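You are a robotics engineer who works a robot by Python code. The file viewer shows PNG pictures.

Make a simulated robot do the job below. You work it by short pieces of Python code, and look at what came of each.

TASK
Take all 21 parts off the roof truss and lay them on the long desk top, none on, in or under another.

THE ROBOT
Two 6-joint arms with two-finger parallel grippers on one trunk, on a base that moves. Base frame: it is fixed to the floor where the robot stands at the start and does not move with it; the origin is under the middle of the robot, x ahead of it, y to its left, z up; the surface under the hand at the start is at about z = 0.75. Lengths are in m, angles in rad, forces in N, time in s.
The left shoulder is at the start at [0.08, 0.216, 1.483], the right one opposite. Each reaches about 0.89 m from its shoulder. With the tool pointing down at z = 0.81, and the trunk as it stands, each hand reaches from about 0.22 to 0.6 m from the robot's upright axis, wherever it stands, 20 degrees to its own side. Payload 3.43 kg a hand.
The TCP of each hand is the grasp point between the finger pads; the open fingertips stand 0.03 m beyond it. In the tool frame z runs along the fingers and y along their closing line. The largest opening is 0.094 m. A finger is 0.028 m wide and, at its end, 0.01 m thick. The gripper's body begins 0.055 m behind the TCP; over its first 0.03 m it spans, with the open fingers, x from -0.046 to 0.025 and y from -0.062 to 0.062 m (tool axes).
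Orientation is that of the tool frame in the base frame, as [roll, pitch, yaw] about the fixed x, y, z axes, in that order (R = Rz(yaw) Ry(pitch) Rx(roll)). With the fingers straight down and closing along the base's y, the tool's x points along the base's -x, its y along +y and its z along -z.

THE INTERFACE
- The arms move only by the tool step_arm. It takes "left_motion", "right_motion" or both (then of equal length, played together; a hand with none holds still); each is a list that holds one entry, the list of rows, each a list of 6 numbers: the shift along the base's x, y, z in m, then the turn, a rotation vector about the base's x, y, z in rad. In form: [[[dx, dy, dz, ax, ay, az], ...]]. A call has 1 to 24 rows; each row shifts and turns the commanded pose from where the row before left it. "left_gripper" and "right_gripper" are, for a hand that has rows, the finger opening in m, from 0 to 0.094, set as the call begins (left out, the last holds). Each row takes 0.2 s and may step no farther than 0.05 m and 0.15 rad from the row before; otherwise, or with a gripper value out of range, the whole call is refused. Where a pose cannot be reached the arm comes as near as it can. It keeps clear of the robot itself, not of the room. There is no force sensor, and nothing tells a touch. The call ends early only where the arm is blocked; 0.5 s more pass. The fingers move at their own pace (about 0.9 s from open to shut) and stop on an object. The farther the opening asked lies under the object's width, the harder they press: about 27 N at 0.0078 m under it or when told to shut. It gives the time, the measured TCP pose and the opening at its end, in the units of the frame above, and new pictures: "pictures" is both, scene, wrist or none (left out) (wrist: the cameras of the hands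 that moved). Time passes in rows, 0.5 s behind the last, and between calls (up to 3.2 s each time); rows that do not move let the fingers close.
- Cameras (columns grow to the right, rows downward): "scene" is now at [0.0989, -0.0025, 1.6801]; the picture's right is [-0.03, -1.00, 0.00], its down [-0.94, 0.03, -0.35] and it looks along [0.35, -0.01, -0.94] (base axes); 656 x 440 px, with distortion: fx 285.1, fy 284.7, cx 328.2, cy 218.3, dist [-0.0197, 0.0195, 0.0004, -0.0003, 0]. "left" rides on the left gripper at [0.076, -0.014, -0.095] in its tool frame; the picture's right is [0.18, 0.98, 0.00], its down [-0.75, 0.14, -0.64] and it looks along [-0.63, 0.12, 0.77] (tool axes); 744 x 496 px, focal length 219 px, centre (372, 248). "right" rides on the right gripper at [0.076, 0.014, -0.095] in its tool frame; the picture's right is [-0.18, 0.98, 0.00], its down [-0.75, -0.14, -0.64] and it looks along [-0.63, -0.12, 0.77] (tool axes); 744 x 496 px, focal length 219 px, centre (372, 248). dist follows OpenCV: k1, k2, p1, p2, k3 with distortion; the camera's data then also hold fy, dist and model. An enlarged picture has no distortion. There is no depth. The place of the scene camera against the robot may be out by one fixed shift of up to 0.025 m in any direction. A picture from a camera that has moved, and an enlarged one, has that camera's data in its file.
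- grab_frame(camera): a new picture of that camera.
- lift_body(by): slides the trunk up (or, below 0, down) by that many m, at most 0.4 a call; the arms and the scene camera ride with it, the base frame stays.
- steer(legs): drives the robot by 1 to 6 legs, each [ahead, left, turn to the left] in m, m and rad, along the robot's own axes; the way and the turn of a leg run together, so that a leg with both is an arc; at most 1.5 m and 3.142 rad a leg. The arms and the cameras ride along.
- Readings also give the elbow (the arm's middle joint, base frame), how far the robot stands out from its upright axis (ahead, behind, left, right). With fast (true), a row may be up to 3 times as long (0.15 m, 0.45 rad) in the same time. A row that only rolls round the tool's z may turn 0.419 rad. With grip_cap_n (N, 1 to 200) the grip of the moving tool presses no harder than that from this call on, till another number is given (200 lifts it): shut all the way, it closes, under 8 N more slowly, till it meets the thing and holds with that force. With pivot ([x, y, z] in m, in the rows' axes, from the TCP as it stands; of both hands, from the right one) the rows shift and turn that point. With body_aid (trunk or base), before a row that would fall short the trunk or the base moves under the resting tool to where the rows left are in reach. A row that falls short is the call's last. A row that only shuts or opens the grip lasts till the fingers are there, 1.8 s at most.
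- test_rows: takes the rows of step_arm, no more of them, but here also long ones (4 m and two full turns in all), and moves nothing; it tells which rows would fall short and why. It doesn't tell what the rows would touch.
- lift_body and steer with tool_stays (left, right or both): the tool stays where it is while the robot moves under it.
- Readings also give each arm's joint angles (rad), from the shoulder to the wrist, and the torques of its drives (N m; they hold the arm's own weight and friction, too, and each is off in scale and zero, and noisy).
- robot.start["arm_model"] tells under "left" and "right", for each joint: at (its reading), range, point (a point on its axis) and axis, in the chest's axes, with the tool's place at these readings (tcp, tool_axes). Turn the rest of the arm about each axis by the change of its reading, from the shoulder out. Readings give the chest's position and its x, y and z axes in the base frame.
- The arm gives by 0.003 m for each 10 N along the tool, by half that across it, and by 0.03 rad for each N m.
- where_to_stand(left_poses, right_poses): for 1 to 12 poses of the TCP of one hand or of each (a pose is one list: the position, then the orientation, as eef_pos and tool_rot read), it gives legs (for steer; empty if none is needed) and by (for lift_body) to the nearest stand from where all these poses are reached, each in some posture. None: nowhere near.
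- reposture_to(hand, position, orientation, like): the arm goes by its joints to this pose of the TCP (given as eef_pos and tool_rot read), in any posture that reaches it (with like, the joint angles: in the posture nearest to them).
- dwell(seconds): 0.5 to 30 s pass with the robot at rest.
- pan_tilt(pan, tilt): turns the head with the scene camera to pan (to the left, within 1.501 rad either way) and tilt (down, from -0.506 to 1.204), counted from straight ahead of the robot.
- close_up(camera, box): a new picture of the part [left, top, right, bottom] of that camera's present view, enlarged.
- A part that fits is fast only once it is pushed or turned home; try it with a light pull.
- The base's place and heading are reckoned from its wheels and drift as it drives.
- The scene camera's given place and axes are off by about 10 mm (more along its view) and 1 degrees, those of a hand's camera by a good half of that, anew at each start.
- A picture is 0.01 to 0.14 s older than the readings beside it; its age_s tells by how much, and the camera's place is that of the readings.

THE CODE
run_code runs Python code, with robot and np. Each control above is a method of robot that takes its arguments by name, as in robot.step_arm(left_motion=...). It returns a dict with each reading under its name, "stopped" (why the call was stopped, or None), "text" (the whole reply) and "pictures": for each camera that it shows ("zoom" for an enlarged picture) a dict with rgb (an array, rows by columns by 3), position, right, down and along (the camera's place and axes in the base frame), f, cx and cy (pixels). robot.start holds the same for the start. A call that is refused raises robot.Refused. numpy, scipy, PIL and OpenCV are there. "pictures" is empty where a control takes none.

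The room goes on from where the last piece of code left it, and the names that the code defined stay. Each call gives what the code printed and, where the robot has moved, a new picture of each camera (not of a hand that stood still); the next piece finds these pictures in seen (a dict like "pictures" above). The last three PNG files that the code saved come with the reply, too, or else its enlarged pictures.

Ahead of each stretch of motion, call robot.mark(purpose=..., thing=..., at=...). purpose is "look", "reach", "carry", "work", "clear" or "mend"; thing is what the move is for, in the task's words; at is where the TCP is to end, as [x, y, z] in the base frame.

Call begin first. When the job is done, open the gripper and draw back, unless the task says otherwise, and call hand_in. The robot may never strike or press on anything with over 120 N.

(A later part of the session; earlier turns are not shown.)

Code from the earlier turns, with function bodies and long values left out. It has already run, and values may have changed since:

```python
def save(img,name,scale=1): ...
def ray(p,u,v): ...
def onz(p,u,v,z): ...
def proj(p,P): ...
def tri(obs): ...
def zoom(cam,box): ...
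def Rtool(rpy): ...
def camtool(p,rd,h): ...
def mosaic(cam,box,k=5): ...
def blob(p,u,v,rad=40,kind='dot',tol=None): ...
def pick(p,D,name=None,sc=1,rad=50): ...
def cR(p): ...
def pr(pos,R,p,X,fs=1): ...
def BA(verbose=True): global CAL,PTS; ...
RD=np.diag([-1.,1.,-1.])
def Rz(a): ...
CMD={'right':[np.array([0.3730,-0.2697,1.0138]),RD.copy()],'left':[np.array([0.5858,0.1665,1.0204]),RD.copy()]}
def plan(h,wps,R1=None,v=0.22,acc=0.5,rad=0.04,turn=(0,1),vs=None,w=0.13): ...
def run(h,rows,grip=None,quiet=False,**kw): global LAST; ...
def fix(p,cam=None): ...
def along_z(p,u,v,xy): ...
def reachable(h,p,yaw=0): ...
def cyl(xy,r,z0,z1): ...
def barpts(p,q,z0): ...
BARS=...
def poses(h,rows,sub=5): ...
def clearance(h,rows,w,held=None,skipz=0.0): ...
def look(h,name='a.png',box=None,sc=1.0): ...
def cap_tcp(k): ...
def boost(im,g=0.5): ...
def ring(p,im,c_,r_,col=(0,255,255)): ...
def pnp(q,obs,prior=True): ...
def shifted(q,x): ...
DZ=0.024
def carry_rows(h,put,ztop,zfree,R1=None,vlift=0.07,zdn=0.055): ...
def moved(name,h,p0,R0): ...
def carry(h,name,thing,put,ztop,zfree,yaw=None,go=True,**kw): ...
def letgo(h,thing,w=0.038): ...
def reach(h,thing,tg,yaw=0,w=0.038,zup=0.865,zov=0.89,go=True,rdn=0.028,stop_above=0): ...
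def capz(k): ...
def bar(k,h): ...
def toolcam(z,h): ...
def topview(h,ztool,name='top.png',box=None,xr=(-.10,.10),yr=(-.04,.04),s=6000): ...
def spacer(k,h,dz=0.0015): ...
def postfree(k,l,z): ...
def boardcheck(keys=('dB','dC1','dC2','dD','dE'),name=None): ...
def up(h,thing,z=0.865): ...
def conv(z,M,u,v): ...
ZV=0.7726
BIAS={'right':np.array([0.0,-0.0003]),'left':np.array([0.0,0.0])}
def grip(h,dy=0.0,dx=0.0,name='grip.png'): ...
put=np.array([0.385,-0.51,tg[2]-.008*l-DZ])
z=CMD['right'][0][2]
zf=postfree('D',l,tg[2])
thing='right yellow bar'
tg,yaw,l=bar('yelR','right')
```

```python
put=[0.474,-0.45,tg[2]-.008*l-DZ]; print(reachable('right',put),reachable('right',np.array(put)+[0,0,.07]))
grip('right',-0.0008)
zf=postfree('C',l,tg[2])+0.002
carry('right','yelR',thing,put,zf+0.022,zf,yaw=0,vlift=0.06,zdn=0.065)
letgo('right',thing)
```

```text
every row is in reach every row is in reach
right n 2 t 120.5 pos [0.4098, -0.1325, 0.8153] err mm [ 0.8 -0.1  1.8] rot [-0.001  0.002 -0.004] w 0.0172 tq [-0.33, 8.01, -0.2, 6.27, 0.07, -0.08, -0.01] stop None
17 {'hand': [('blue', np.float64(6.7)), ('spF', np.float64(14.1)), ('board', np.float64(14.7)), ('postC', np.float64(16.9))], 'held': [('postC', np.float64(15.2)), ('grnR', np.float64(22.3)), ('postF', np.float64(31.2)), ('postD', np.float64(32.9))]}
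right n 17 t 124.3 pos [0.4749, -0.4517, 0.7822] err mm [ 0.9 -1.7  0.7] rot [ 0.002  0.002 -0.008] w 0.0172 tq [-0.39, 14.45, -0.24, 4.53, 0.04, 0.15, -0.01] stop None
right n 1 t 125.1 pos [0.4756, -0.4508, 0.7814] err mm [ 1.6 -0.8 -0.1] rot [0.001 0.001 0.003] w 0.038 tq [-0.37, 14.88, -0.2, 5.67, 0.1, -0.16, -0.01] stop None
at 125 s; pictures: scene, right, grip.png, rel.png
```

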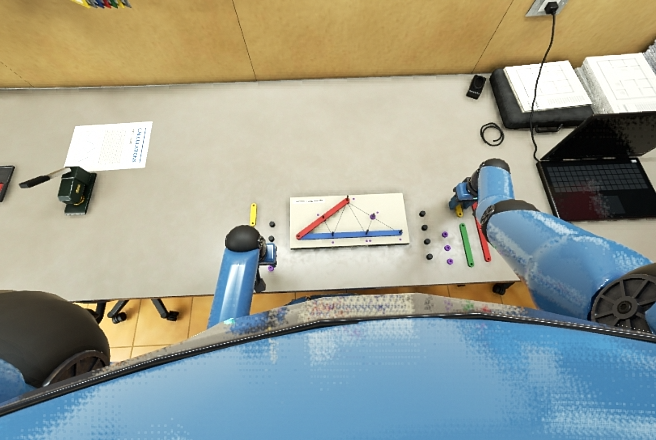

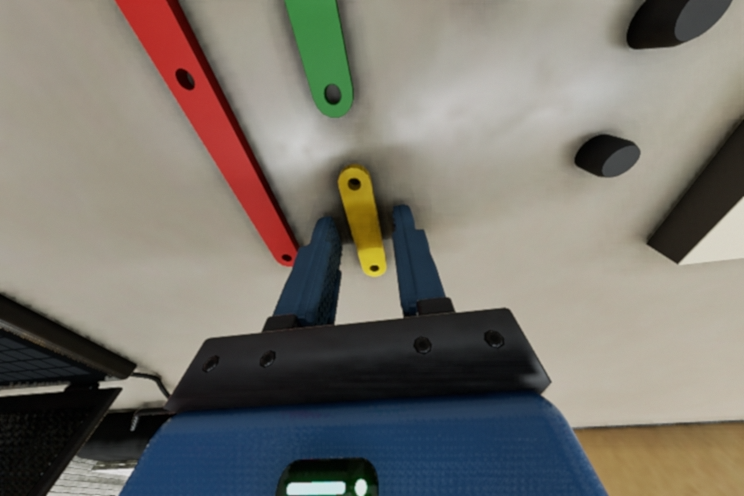

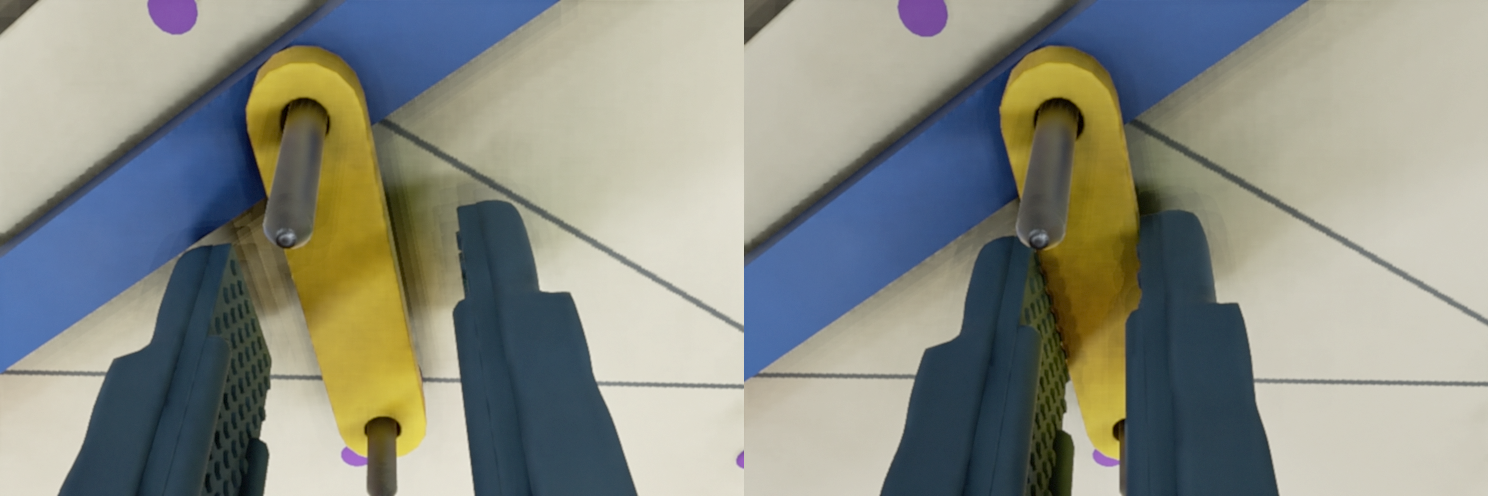

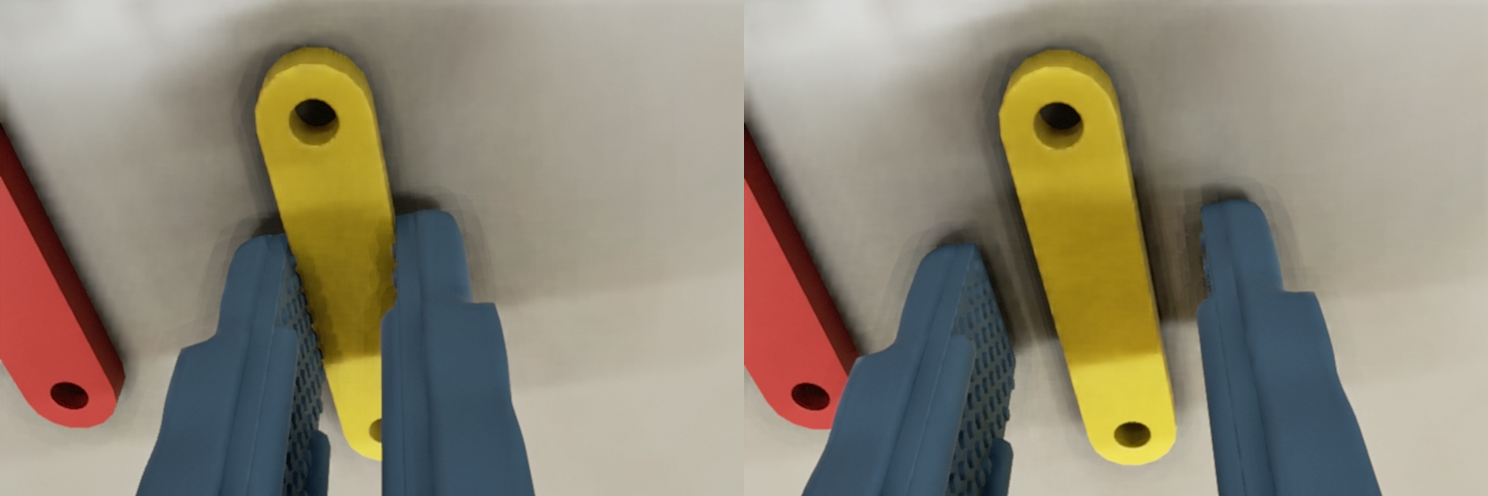

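```python
thing='purple spacer under the right yellow bar'
tg,l=spacer('spF','right',0.0015)
reach('right',thing,tg,0,zup=0.85,zov=0.868)
grip('right')
zf=postfree('F',l,tg[2])+0.002
carry('right','spF',thing,[0.418,-0.385,tg[2]-.008*l-DZ],zf+0.025,zf)
letgo('right',thing)
```

```text
13 {'hand': [('board', np.float64(4.9)), ('yelR', np.float64(8.9)), ('spF', np.float64(10.0)), ('postF', np.float64(15.2))]}
right n 13 t 128.2 pos [0.4388, -0.147, 0.8075] err mm [-0.6 -1.4  2. ] rot [0.001 0.001 0.001] w 0.038 tq [-0.71, 9.49, -0.15, 6.82, 0.11, 0.01, 0.01] stop None
right n 1 t 128.9 pos [0.4388, -0.1469, 0.8072] err mm [-0.6 -1.3  1.7] rot [0.001 0.001 0.001] w 0.0168 tq [-0.32, 9.62, -0.15, 6.47, 0.08, -0.08, -0.02] stop None
13 {'hand': [('postF', np.float64(6.0)), ('board', np.float64(7.0)), ('spD', np.float64(23.2)), ('capF', np.float64(28.8))], 'held': [('postF', np.float64(6.3)), ('spD', np.float64(27.8)), ('board', np.float64(42.2)), ('postD', np.float64(44.9))]}
right n 13 t 131.9 pos [0.4188, -0.3855, 0.7824] err mm [ 0.8 -0.5  0.9] rot [0.001 0.001 0.001] w 0.0168 tq [-0.41, 10.5, -0.22, 5.68, 0.07, 0.13, 0.0] stop None
right n 1 t 132.7 pos [0.4193, -0.3846, 0.7817] err mm [1.3 0.4 0.2] rot [-0.002  0.001  0.001] w 0.0378 tq [-0.66, 11.0, -0.14, 5.93, 0.1, -0.06, 0.0] stop None
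at 133 s; pictures: scene, right, grip.png, rel.png
```

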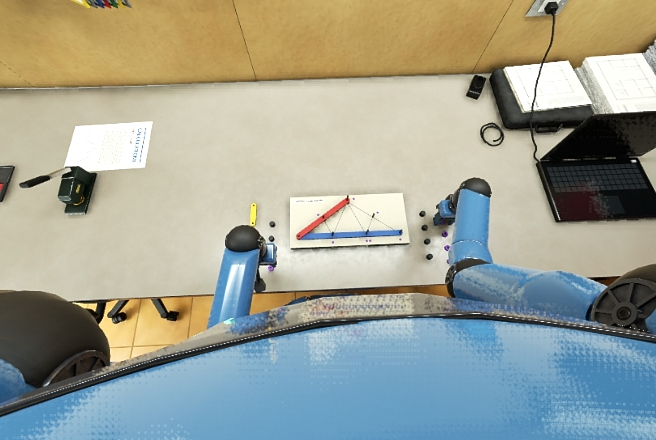

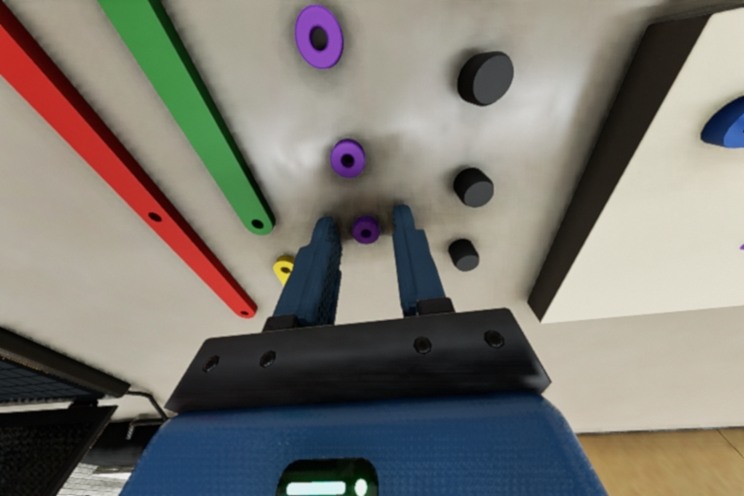

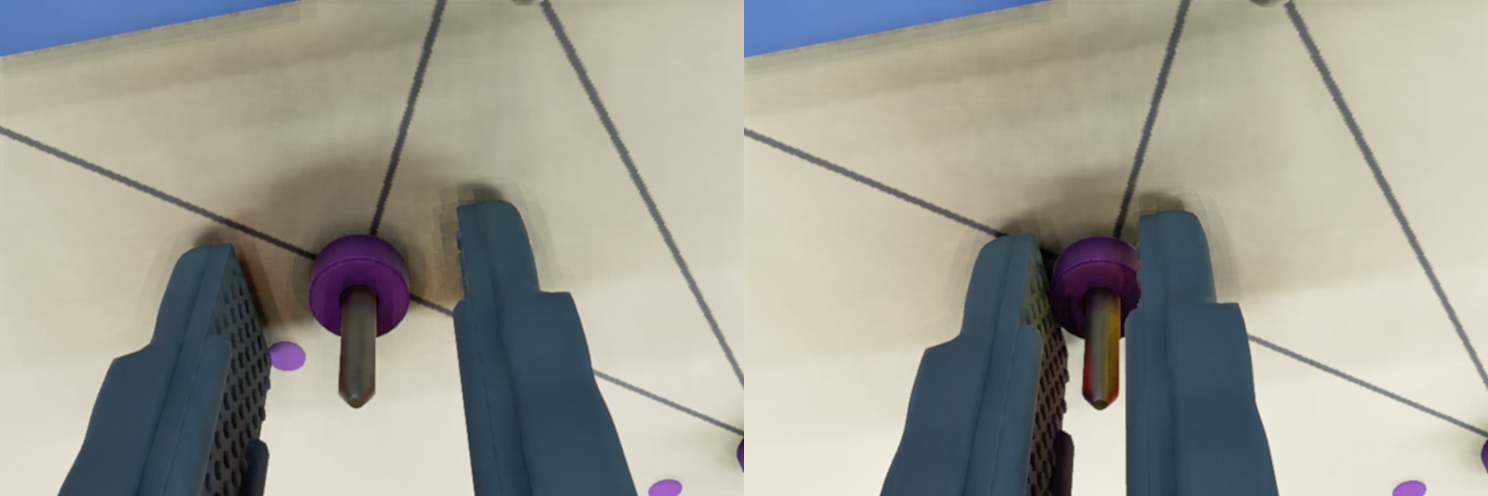

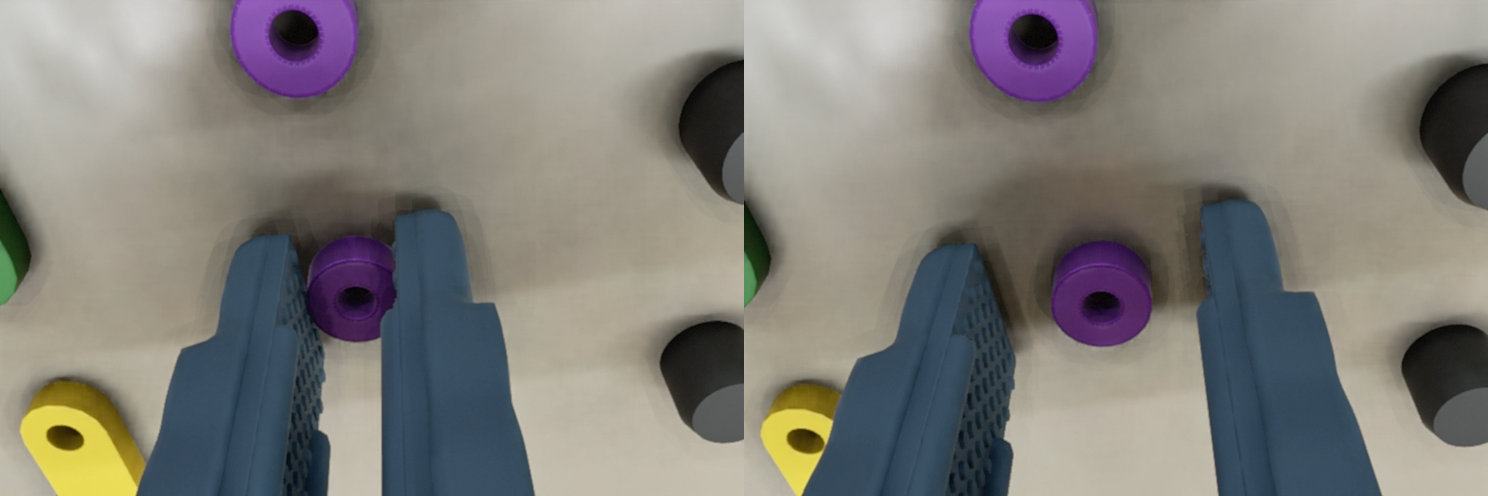

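```python
up('right',thing,0.86)
M=boardcheck()
thing='left red bar'
BIAS['left']=np.array([0.0004,-0.0003])
tg,yaw,l=bar('redL','left'); tg[2]+=0.0008; print(tg,yaw)
rows=plan('left',[[tg[0],tg[1],0.88],tg+[0,0,.01],tg],R1=Rz(yaw)@RD,vs=[0.22,0.11,0.06],rad=[0.028,0,0],turn=(0.0,-0.05))
print(len(rows),clearance('left',rows,0.038)); t=robot.test_rows(left_motion=[rows.tolist()])['text']; assert 'every row' in t,t
robot.mark(purpose='reach',thing=thing,at=tg.tolist())
run('left',rows,0.038)
im=topview('left',tg[2]-(ZV+.008*l+.008),box=[270,0,500,320],xr=(-.12,.12),s=5000)
```

```text
right n 4 t 133.9 pos [0.4177, -0.3831, 0.86] err mm [-0.3  1.9  0. ] rot [-0.002 -0.001  0.001] w 0.0378 tq [-0.19, 9.73, -0.28, 6.63, 0.09, -0.14, -0.05] stop None
{'dB': [-0.2, 0.5], 'dC1': [-0.1, 0.5], 'dC2': [-0.1, 0.6], 'dD': [-0.0, 0.5], 'dE': [-0.2, 0.4]} mm
[0.44030935 0.01907706 0.814     ] -0.9452269106202769
11 {'hand': [('redL', np.float64(9.3)), ('spE', np.float64(10.8)), ('board', np.float64(13.4)), ('postE', np.float64(15.3))]}
left n 11 t 136.5 pos [0.4395, 0.0189, 0.8123] err mm [-0.8 -0.2 -1.7] rot [ 0.003 -0.002  0.002] w 0.0381 tq [-0.16, 10.58, -0.16, 7.92, -0.08, -0.09, 0.02] stop None
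at 136 s; pictures: scene, right, left, top.png
```

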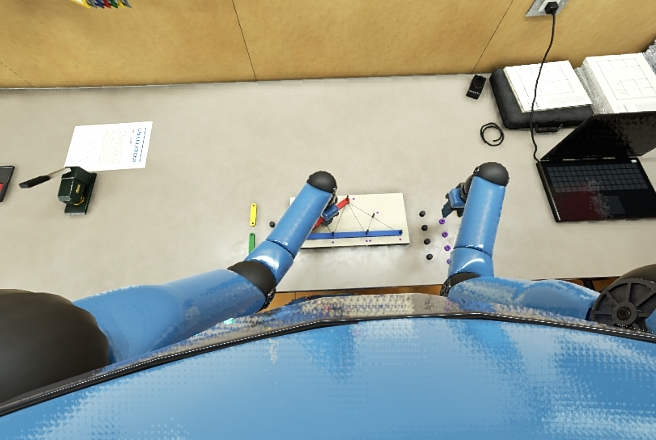

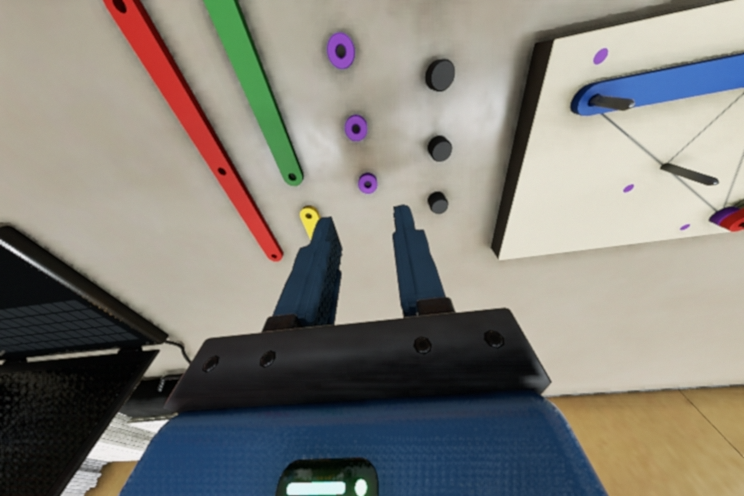

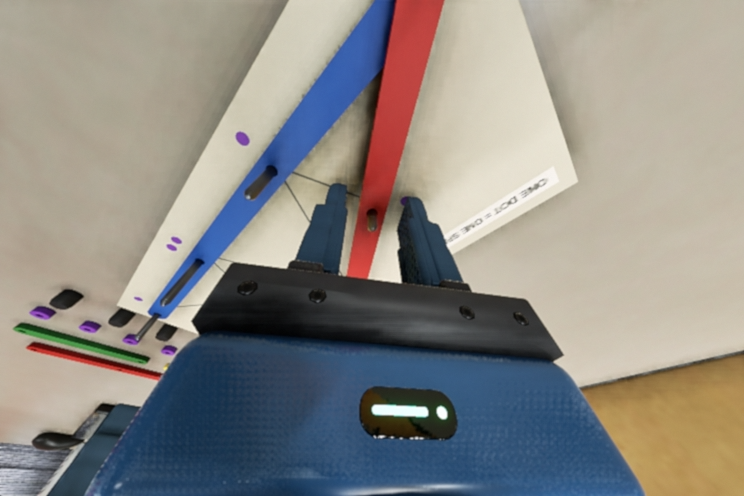

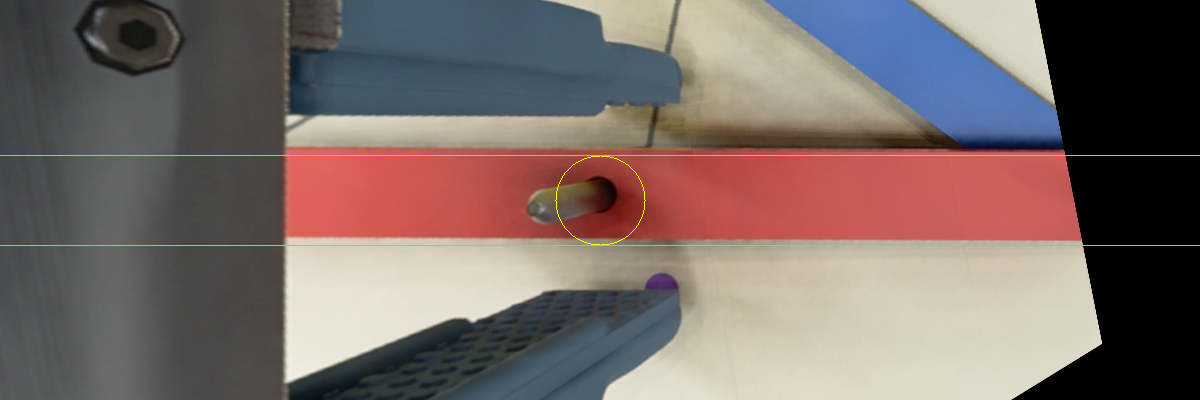

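```python
d=CMD['left'][1]@np.array([0,-0.0011,-0.0006])
r=run('left',[[*d,0,0,0],[0]*6],0.0); assert 0.0145<r['left_grip_width']<0.0195
tg=CMD['left'][0].copy()
put=np.array([0.385,0.32,tg[2]-.008*l-DZ]); zf=postfree('G',l,tg[2])+0.004
robot.mark(purpose='carry',thing=thing,at=put.tolist())
p0,R0=CMD['left'][0].copy(),CMD['left'][1].copy()
run('left',plan('left',[[p0[0],p0[1],zf]],v=0.05)); moved('redL','left',p0,R0)
im=topview('left',tg[2]-(ZV+.008*l+.008),box=[270,0,500,320],xr=(-.12,.12),s=5000)
zz=zoom('scene',[300,180,375,245]); save(zz['rgb'],'a.png',1.3)
```

```text
left n 2 t 137.5 pos [0.4384, 0.0175, 0.8149] err mm [-1.  -0.9  0.3] rot [ 0.003 -0.002  0.002] w 0.0173 tq [-0.11, 10.31, -0.21, 7.52, -0.04, -0.1, -0.03] stop None
left n 6 t 139.1 pos [0.4395, 0.0187, 0.8677] err mm [0.1 0.3 0.1] rot [ 0.003 -0.002  0.002] w 0.0173 tq [-0.32, 11.27, -0.25, 7.92, -0.07, -0.03, -0.01] stop None
at 139 s; pictures: scene, left, top.png, a.png
```

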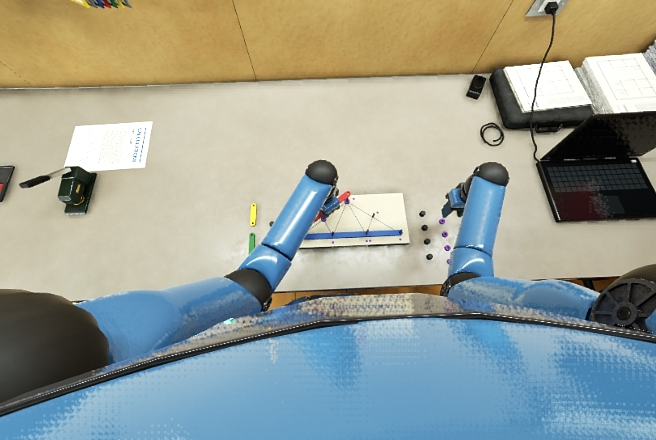

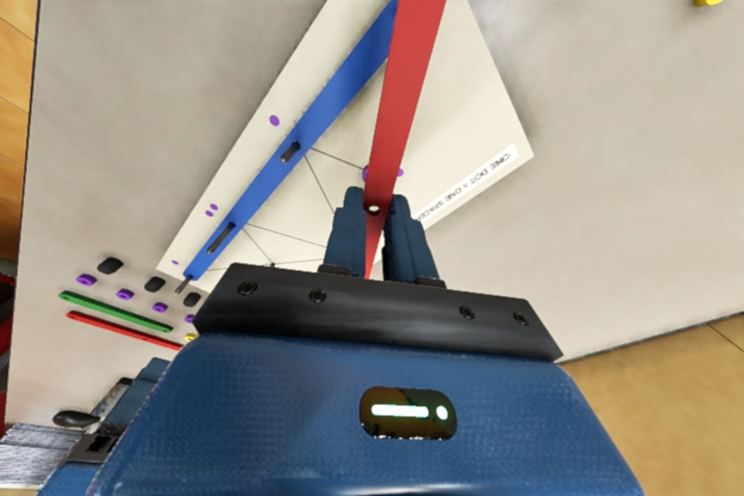

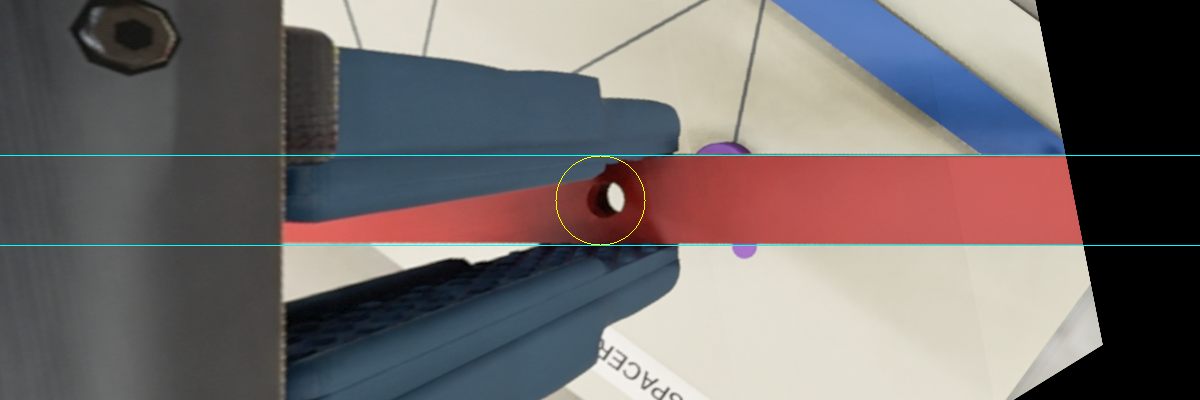

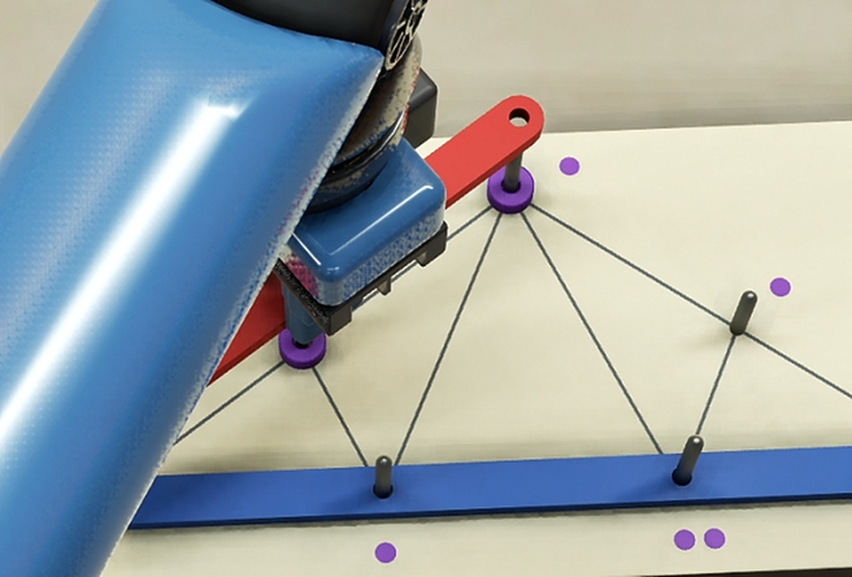

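```python
z=CMD['left'][0][2]
carry('left','redL',thing,put,z+0.018,z+0.002,yaw=0,vlift=0.12,zdn=0.075)
letgo('left',thing)
```

```text
12 {'hand': [('grnL', np.float64(26.6)), ('postE', np.float64(33.7)), ('yelL', np.float64(47.6)), ('postB', np.float64(48.5))], 'held': [('postG', np.float64(13.8)), ('postE', np.float64(29.8)), ('postA', np.float64(37.8)), ('grnL', np.float64(42.0))]}
left n 12 t 141.8 pos [0.3846, 0.3217, 0.7834] err mm [-0.4  1.7  0.8] rot [ 0.003  0.001 -0.002] w 0.0173 tq [-0.63, 6.65, -0.15, 7.04, -0.03, 0.11, -0.03] stop None
left n 1 t 142.6 pos [0.3847, 0.3216, 0.783] err mm [-0.3  1.6  0.4] rot [ 0.003  0.001 -0.004] w 0.0383 tq [-0.23, 7.56, -0.12, 7.44, -0.04, -0.02, -0.02] stop None
at 143 s; pictures: scene, left, rel.png
```

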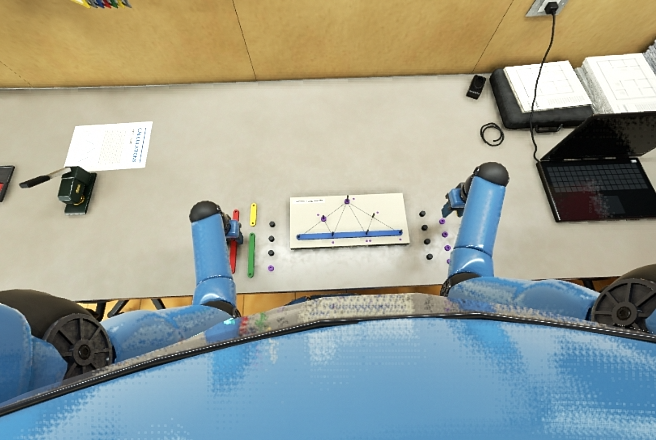

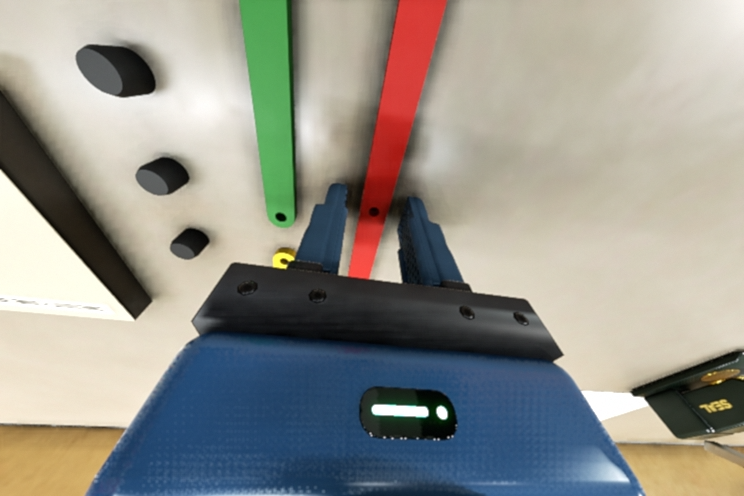

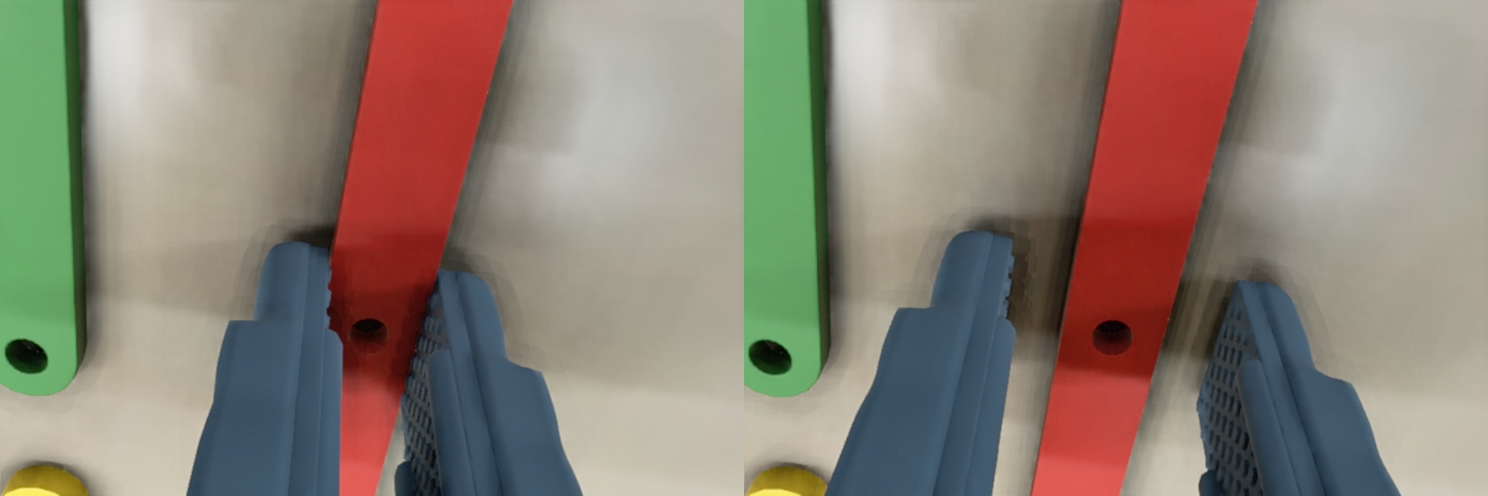

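```python
thing='purple spacer under the left red bar'
tg,l=spacer('spE','left',0.002)
reach('left',thing,tg,0,zup=0.85,zov=0.868)
grip('left')
zf=postfree('E',l,tg[2])+0.002
carry('left','spE',thing,[0.483,0.195,tg[2]-.008*l-DZ],zf+0.025,zf)
letgo('left',thing)
```

```text
13 {'hand': [('board', np.float64(5.4)), ('redL', np.float64(8.2)), ('spE', np.float64(9.7)), ('postE', np.float64(15.5))]}
left n 13 t 145.8 pos [0.4396, 0.019, 0.8056] err mm [-0.7 -0.1 -0.4] rot [ 0.003 -0.001 -0.004] w 0.0383 tq [-0.22, 11.97, -0.25, 7.43, -0.04, 0.06, -0.03] stop None
left n 1 t 146.7 pos [0.4401, 0.0204, 0.8051] err mm [-0.2  1.3 -0.9] rot [ 0.003  0.001 -0.004] w 0.017 tq [-0.28, 11.29, -0.13, 7.75, -0.07, -0.02, -0.01] stop None
12 {'hand': [('postE', np.float64(5.7)), ('board', np.float64(7.4)), ('capE', np.float64(25.1)), ('yelL', np.float64(32.1))], 'held': [('postE', np.float64(8.2)), ('capE', np.float64(29.6)), ('board', np.float64(41.6)), ('yelL', np.float64(47.0))]}
left n 12 t 149.6 pos [0.4822, 0.1947, 0.7812] err mm [-0.8 -0.3 -0.8] rot [ 0.003  0.001 -0.004] w 0.017 tq [0.13, 11.6, -0.22, 7.61, 0.02, -0.12, -0.05] stop None
left n 1 t 150.3 pos [0.4824, 0.1951, 0.782] err mm [-0.6  0.1  0. ] rot [ 0.003  0.001 -0.004] w 0.0378 tq [-0.36, 11.19, -0.28, 7.36, -0.07, -0.02, -0.02] stop None
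at 150 s; pictures: scene, left, grip.png, rel.png
```

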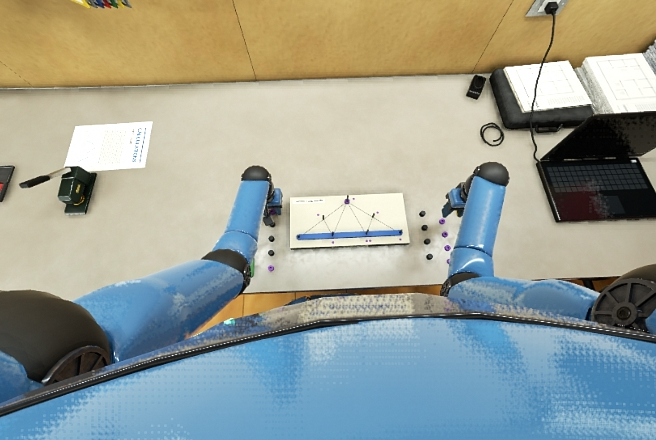

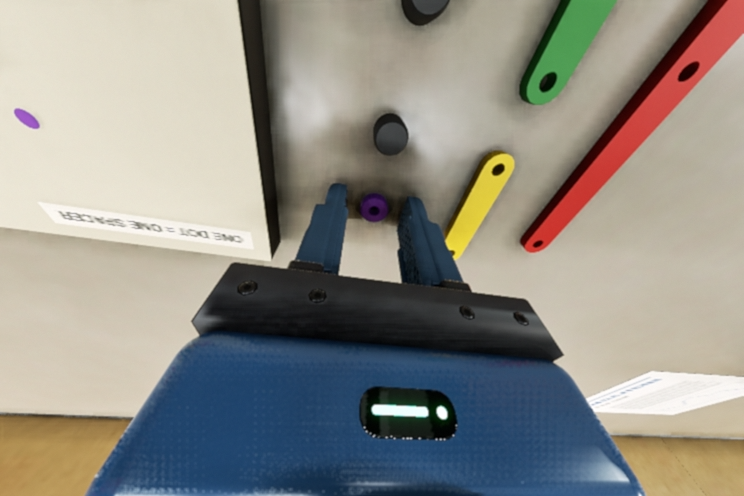

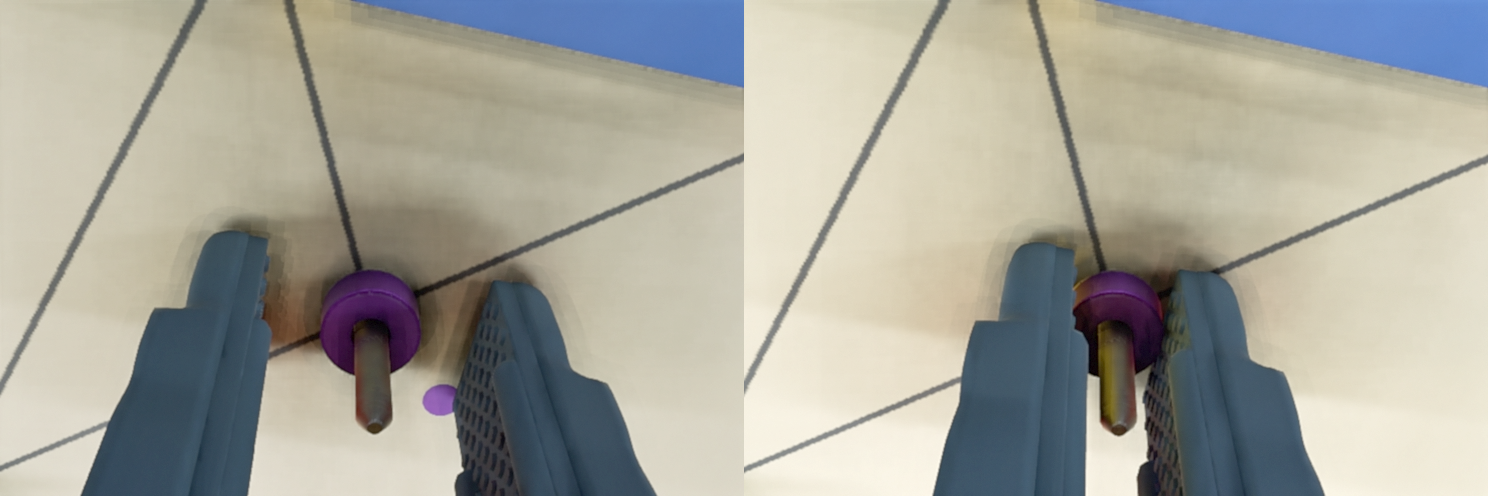

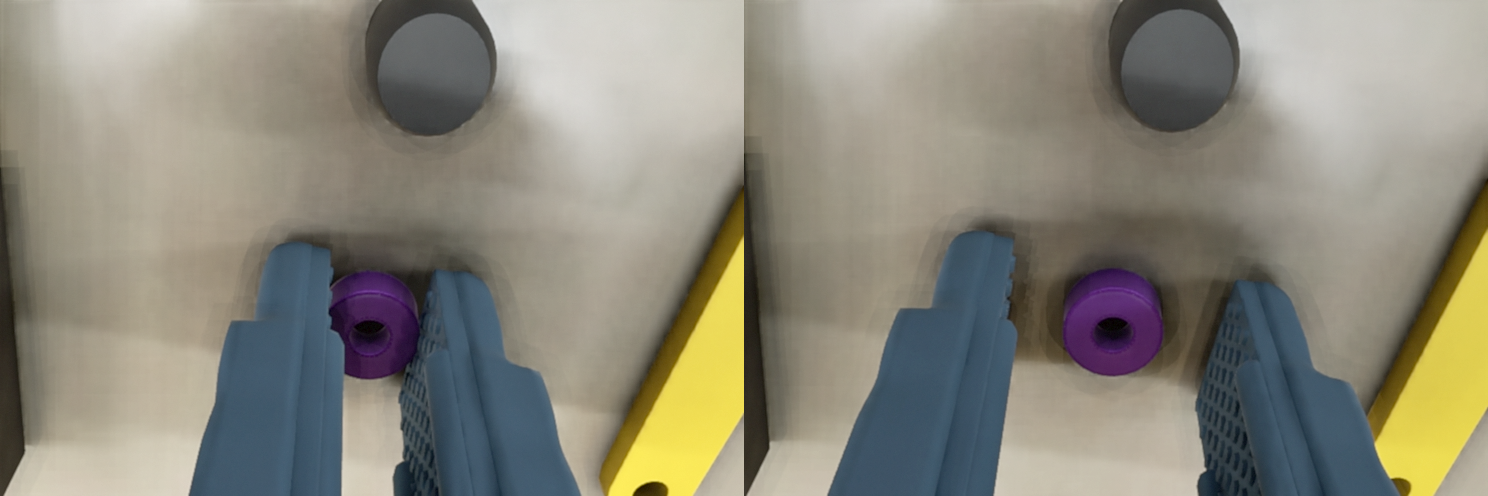

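```python
p=CMD['left'][0]; e=np.array([0.42,0.28,0.96])
rows=plan('left',[[p[0],p[1],0.87],e],vs=[0.2,0.22],rad=[0.05,0]); print(clearance('left',rows,0.075))
t=robot.test_rows(left_motion=[rows.tolist()])['text']; assert 'every row' in t,t
robot.mark(purpose='clear',thing=thing,at=e.tolist()); run('left',rows,0.075)
thing='purple spacer on the apex post'
BIAS['right']=np.array([-0.0002,0.0])
tg,l=spacer('spG','right',0.0013)
rows=plan('right',[[tg[0],tg[1],0.888],tg+[0,0,.01],tg],vs=[0.22,0.11,0.06],rad=[0.025,0,0])
print(len(rows),clearance('right',rows,0.038)); t=robot.test_rows(right_motion=[rows.tolist()])['text']; assert 'every row' in t,t
robot.mark(purpose='reach',thing=thing,at=tg.tolist())
run('right',rows,0.038)
im=topview('right',tg[2]-(ZV+.008),xr=(-.05,.05))
```

```text
{'hand': [('board', np.float64(6.7)), ('yelL', np.float64(8.7)), ('spE', np.float64(28.2)), ('capE', np.float64(40.9))]}
left n 8 t 152.4 pos [0.4196, 0.2797, 0.9599] err mm [-0.4 -0.3 -0.1] rot [ 0.003  0.001 -0.004] w 0.0749 tq [-0.55, 7.82, -0.17, 8.21, -0.14, -0.12, 0.0] stop None
13 {'hand': [('board', np.float64(4.7)), ('spG', np.float64(9.8)), ('postG', np.float64(15.8)), ('postF', np.float64(43.5))]}
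right n 13 t 155.4 pos [0.5003, -0.0635, 0.8062] err mm [ 1.  -0.3  0.9] rot [-0.002  0.001  0.001] w 0.0378 tq [-0.76, 13.63, -0.22, 6.52, 0.09, 0.0, 0.01] stop None
at 155 s; pictures: scene, right, left, top.png
```

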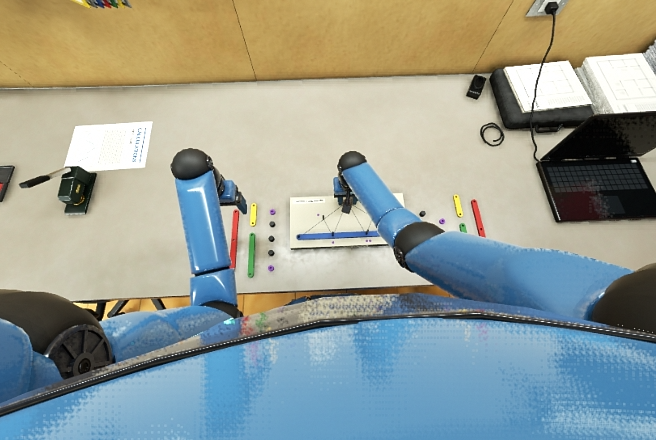

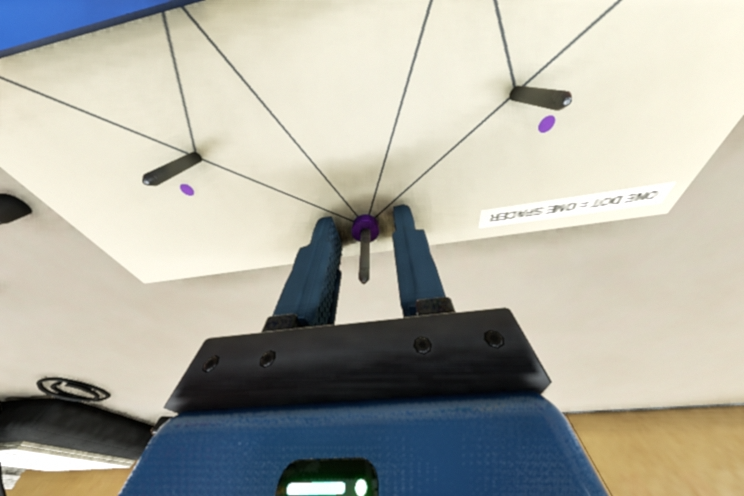

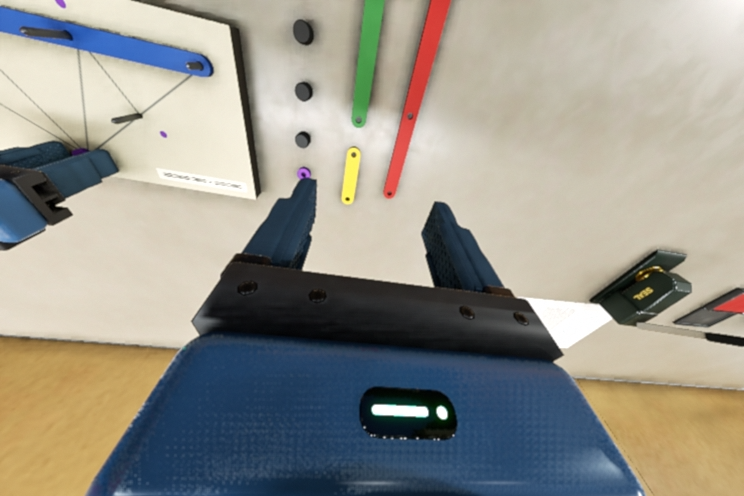

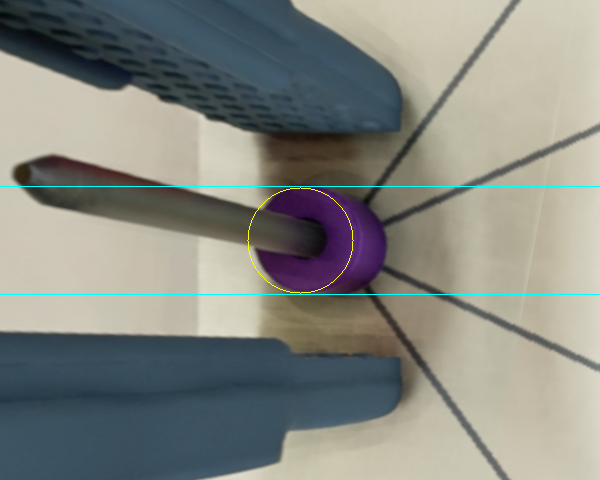

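```python
grip('right')
zf=postfree('G',l,tg[2])+0.004
carry('right','spG',thing,[0.464,-0.385,tg[2]-.008*l-DZ],zf+0.022,zf,vlift=0.065,zdn=0.065)
letgo('right',thing)
```

```text
right n 1 t 156.1 pos [0.5004, -0.0635, 0.8066] err mm [ 1.1 -0.3  1.3] rot [-0.002  0.001  0.001] w 0.0168 tq [-0.39, 13.81, -0.3, 5.87, 0.08, -0.05, -0.03] stop None
17 {'hand': [('postG', np.float64(5.8)), ('board', np.float64(6.7)), ('spF', np.float64(23.4)), ('capG', np.float64(28.2))], 'held': [('postG', np.float64(12.8)), ('spF', np.float64(28.4)), ('yelR', np.float64(45.7)), ('capG', np.float64(48.7))]}
right n 17 t 160.0 pos [0.4628, -0.3847, 0.7816] err mm [-1.2  0.3  0.3] rot [-0.002  0.001  0.001] w 0.0168 tq [-0.82, 12.69, -0.27, 5.35, 0.05, 0.04, 0.01] stop None
right n 1 t 160.7 pos [0.4632, -0.3839, 0.7812] err mm [-0.8  1.1 -0.1] rot [-0.002  0.001  0.001] w 0.0378 tq [-0.28, 12.97, -0.16, 6.05, 0.1, -0.1, -0.03] stop None
at 161 s; pictures: scene, right, grip.png, rel.png
```

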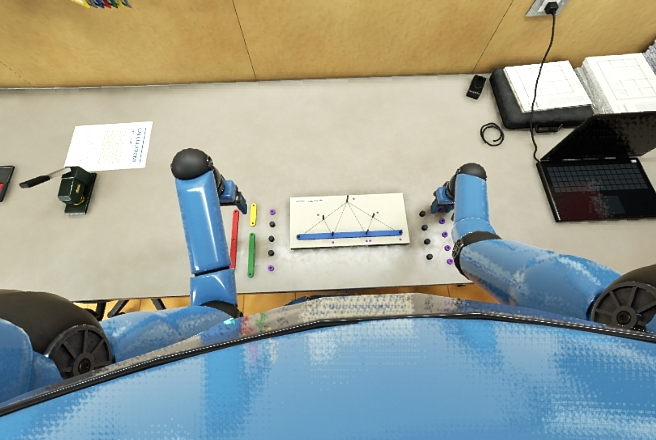

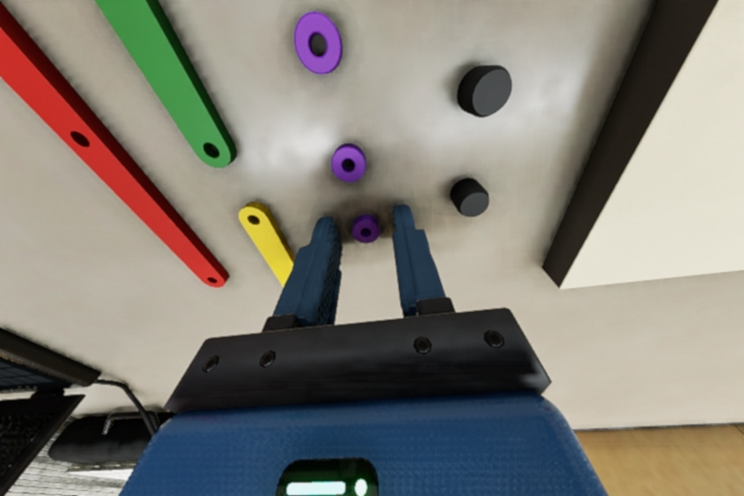

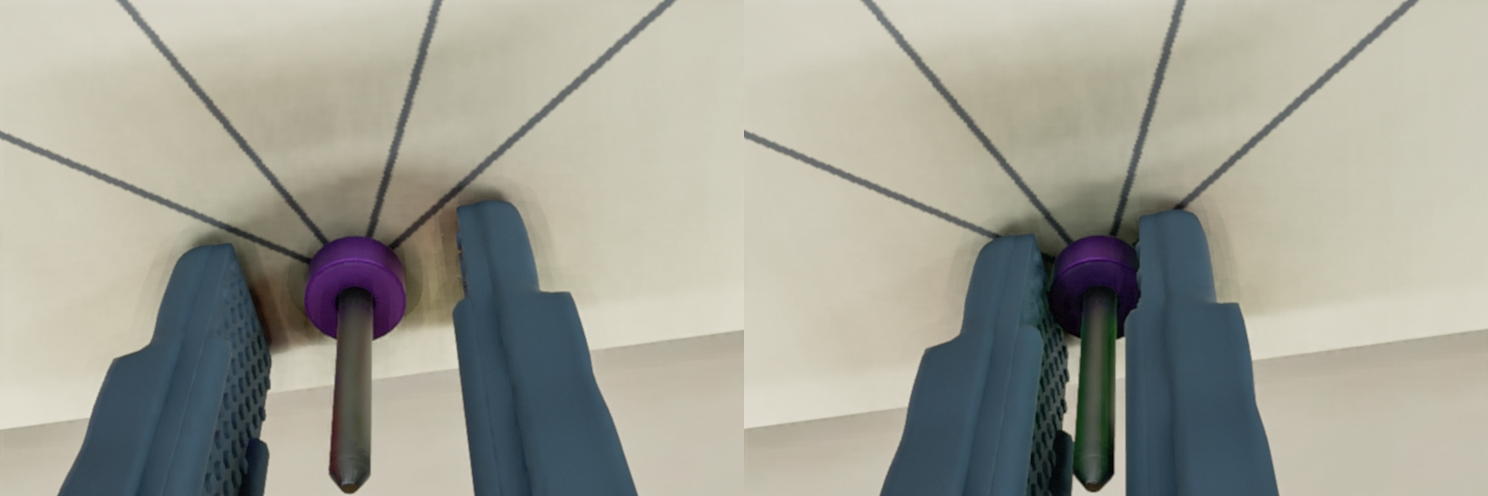

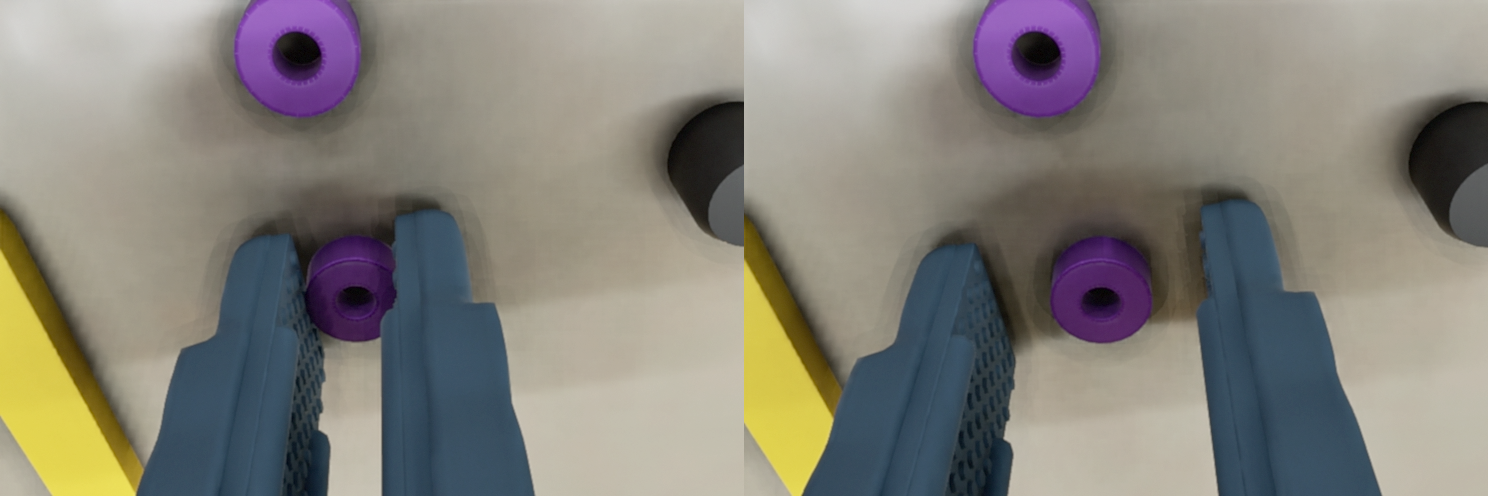

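```python
thing='blue bar'
BARS['blue']=('D','A',0); BIAS['right']=np.array([-0.0006,0.0])
tg,yaw,l=bar('blue','right'); print(tg,yaw)
reach('right',thing,tg,yaw,zup=0.865,zov=0.888)
im=topview('right',tg[2]-(ZV+.008),box=[240,0,480,330],xr=(-.12,.12),s=5000)
```

```text
[ 0.37911963 -0.06278579  0.8052    ] 1.5674040757468433
18 {'hand': [('board', np.float64(4.6)), ('blue', np.float64(8.5)), ('spG', np.float64(9.8)), ('capG', np.float64(19.2))]}
right n 18 t 164.7 pos [0.3799, -0.0636, 0.8068] err mm [ 0.8 -0.8  1.6] rot [ 0.004  0.002 -0.003] w 0.0378 tq [-0.39, 8.03, -0.26, 6.6, 0.06, -0.05, 0.0] stop None
at 165 s; pictures: scene, right, top.png
```

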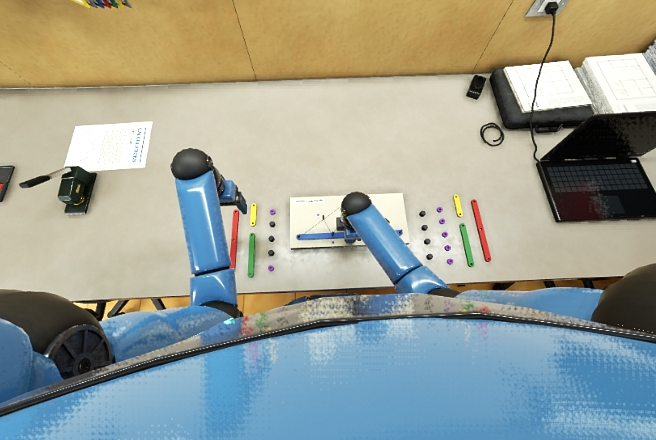

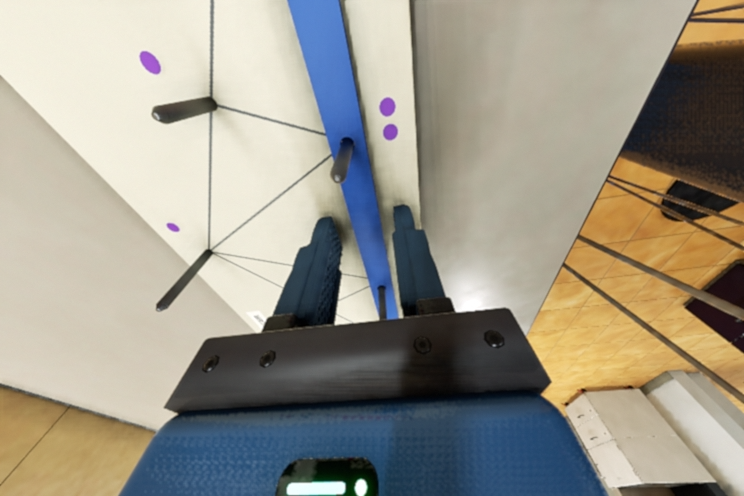

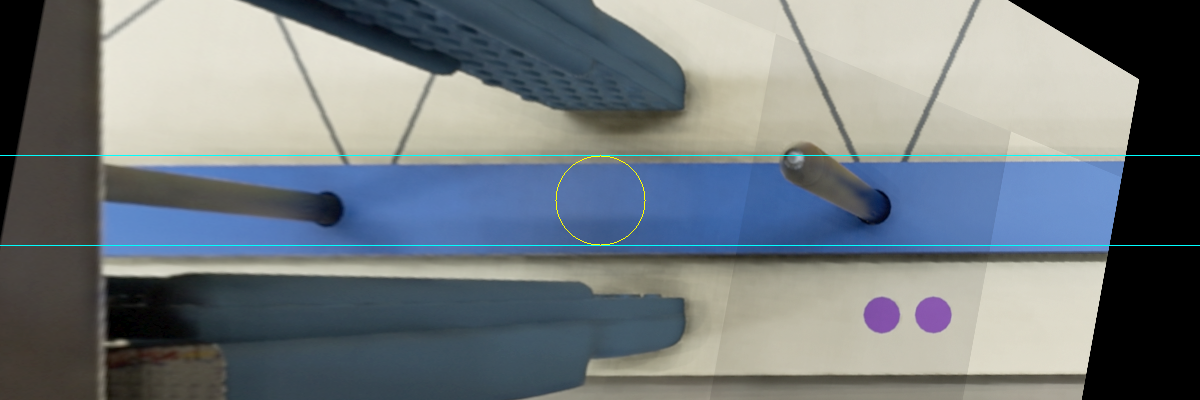

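```python
d=CMD['right'][1]@np.array([0,0.0015,0])
r=run('right',[[*d,0,0,0.003],[0]*6],0.0); assert 0.0145<r['right_grip_width']<0.0195
tg=CMD['right'][0].copy()
put=np.array([0.287,tg[1],tg[2]-DZ]); zf=postfree('C',0,tg[2])+0.006
robot.mark(purpose='carry',thing=thing,at=put.tolist())
p0,R0=CMD['right'][0].copy(),CMD['right'][1].copy()
run('right',plan('right',[[p0[0],p0[1],zf]],v=0.05)); moved('blue','right',p0,R0)
im=topview('right',tg[2]-(ZV+.008),box=[240,0,480,330],xr=(-.12,.12),s=5000)
zz=zoom('left',[0,0,270,180]); save(zz['rgb'],'a.png',1.3)
```

```text
right n 2 t 165.2 pos [0.3789, -0.0626, 0.8044] err mm [ 1.3  0.2 -0.8] rot [-0.001  0.003  0.003] w 0.0175 tq [-0.14, 8.25, -0.26, 6.15, 0.09, -0.02, -0.05] stop None
right n 7 t 166.9 pos [0.3783, -0.0638, 0.8689] err mm [ 0.7 -1.   0.7] rot [-0.001  0.003  0.003] w 0.017 tq [-0.38, 8.0, -0.23, 6.89, 0.08, -0.15, -0.02] stop None
at 167 s; pictures: scene, right, top.png, a.png
```

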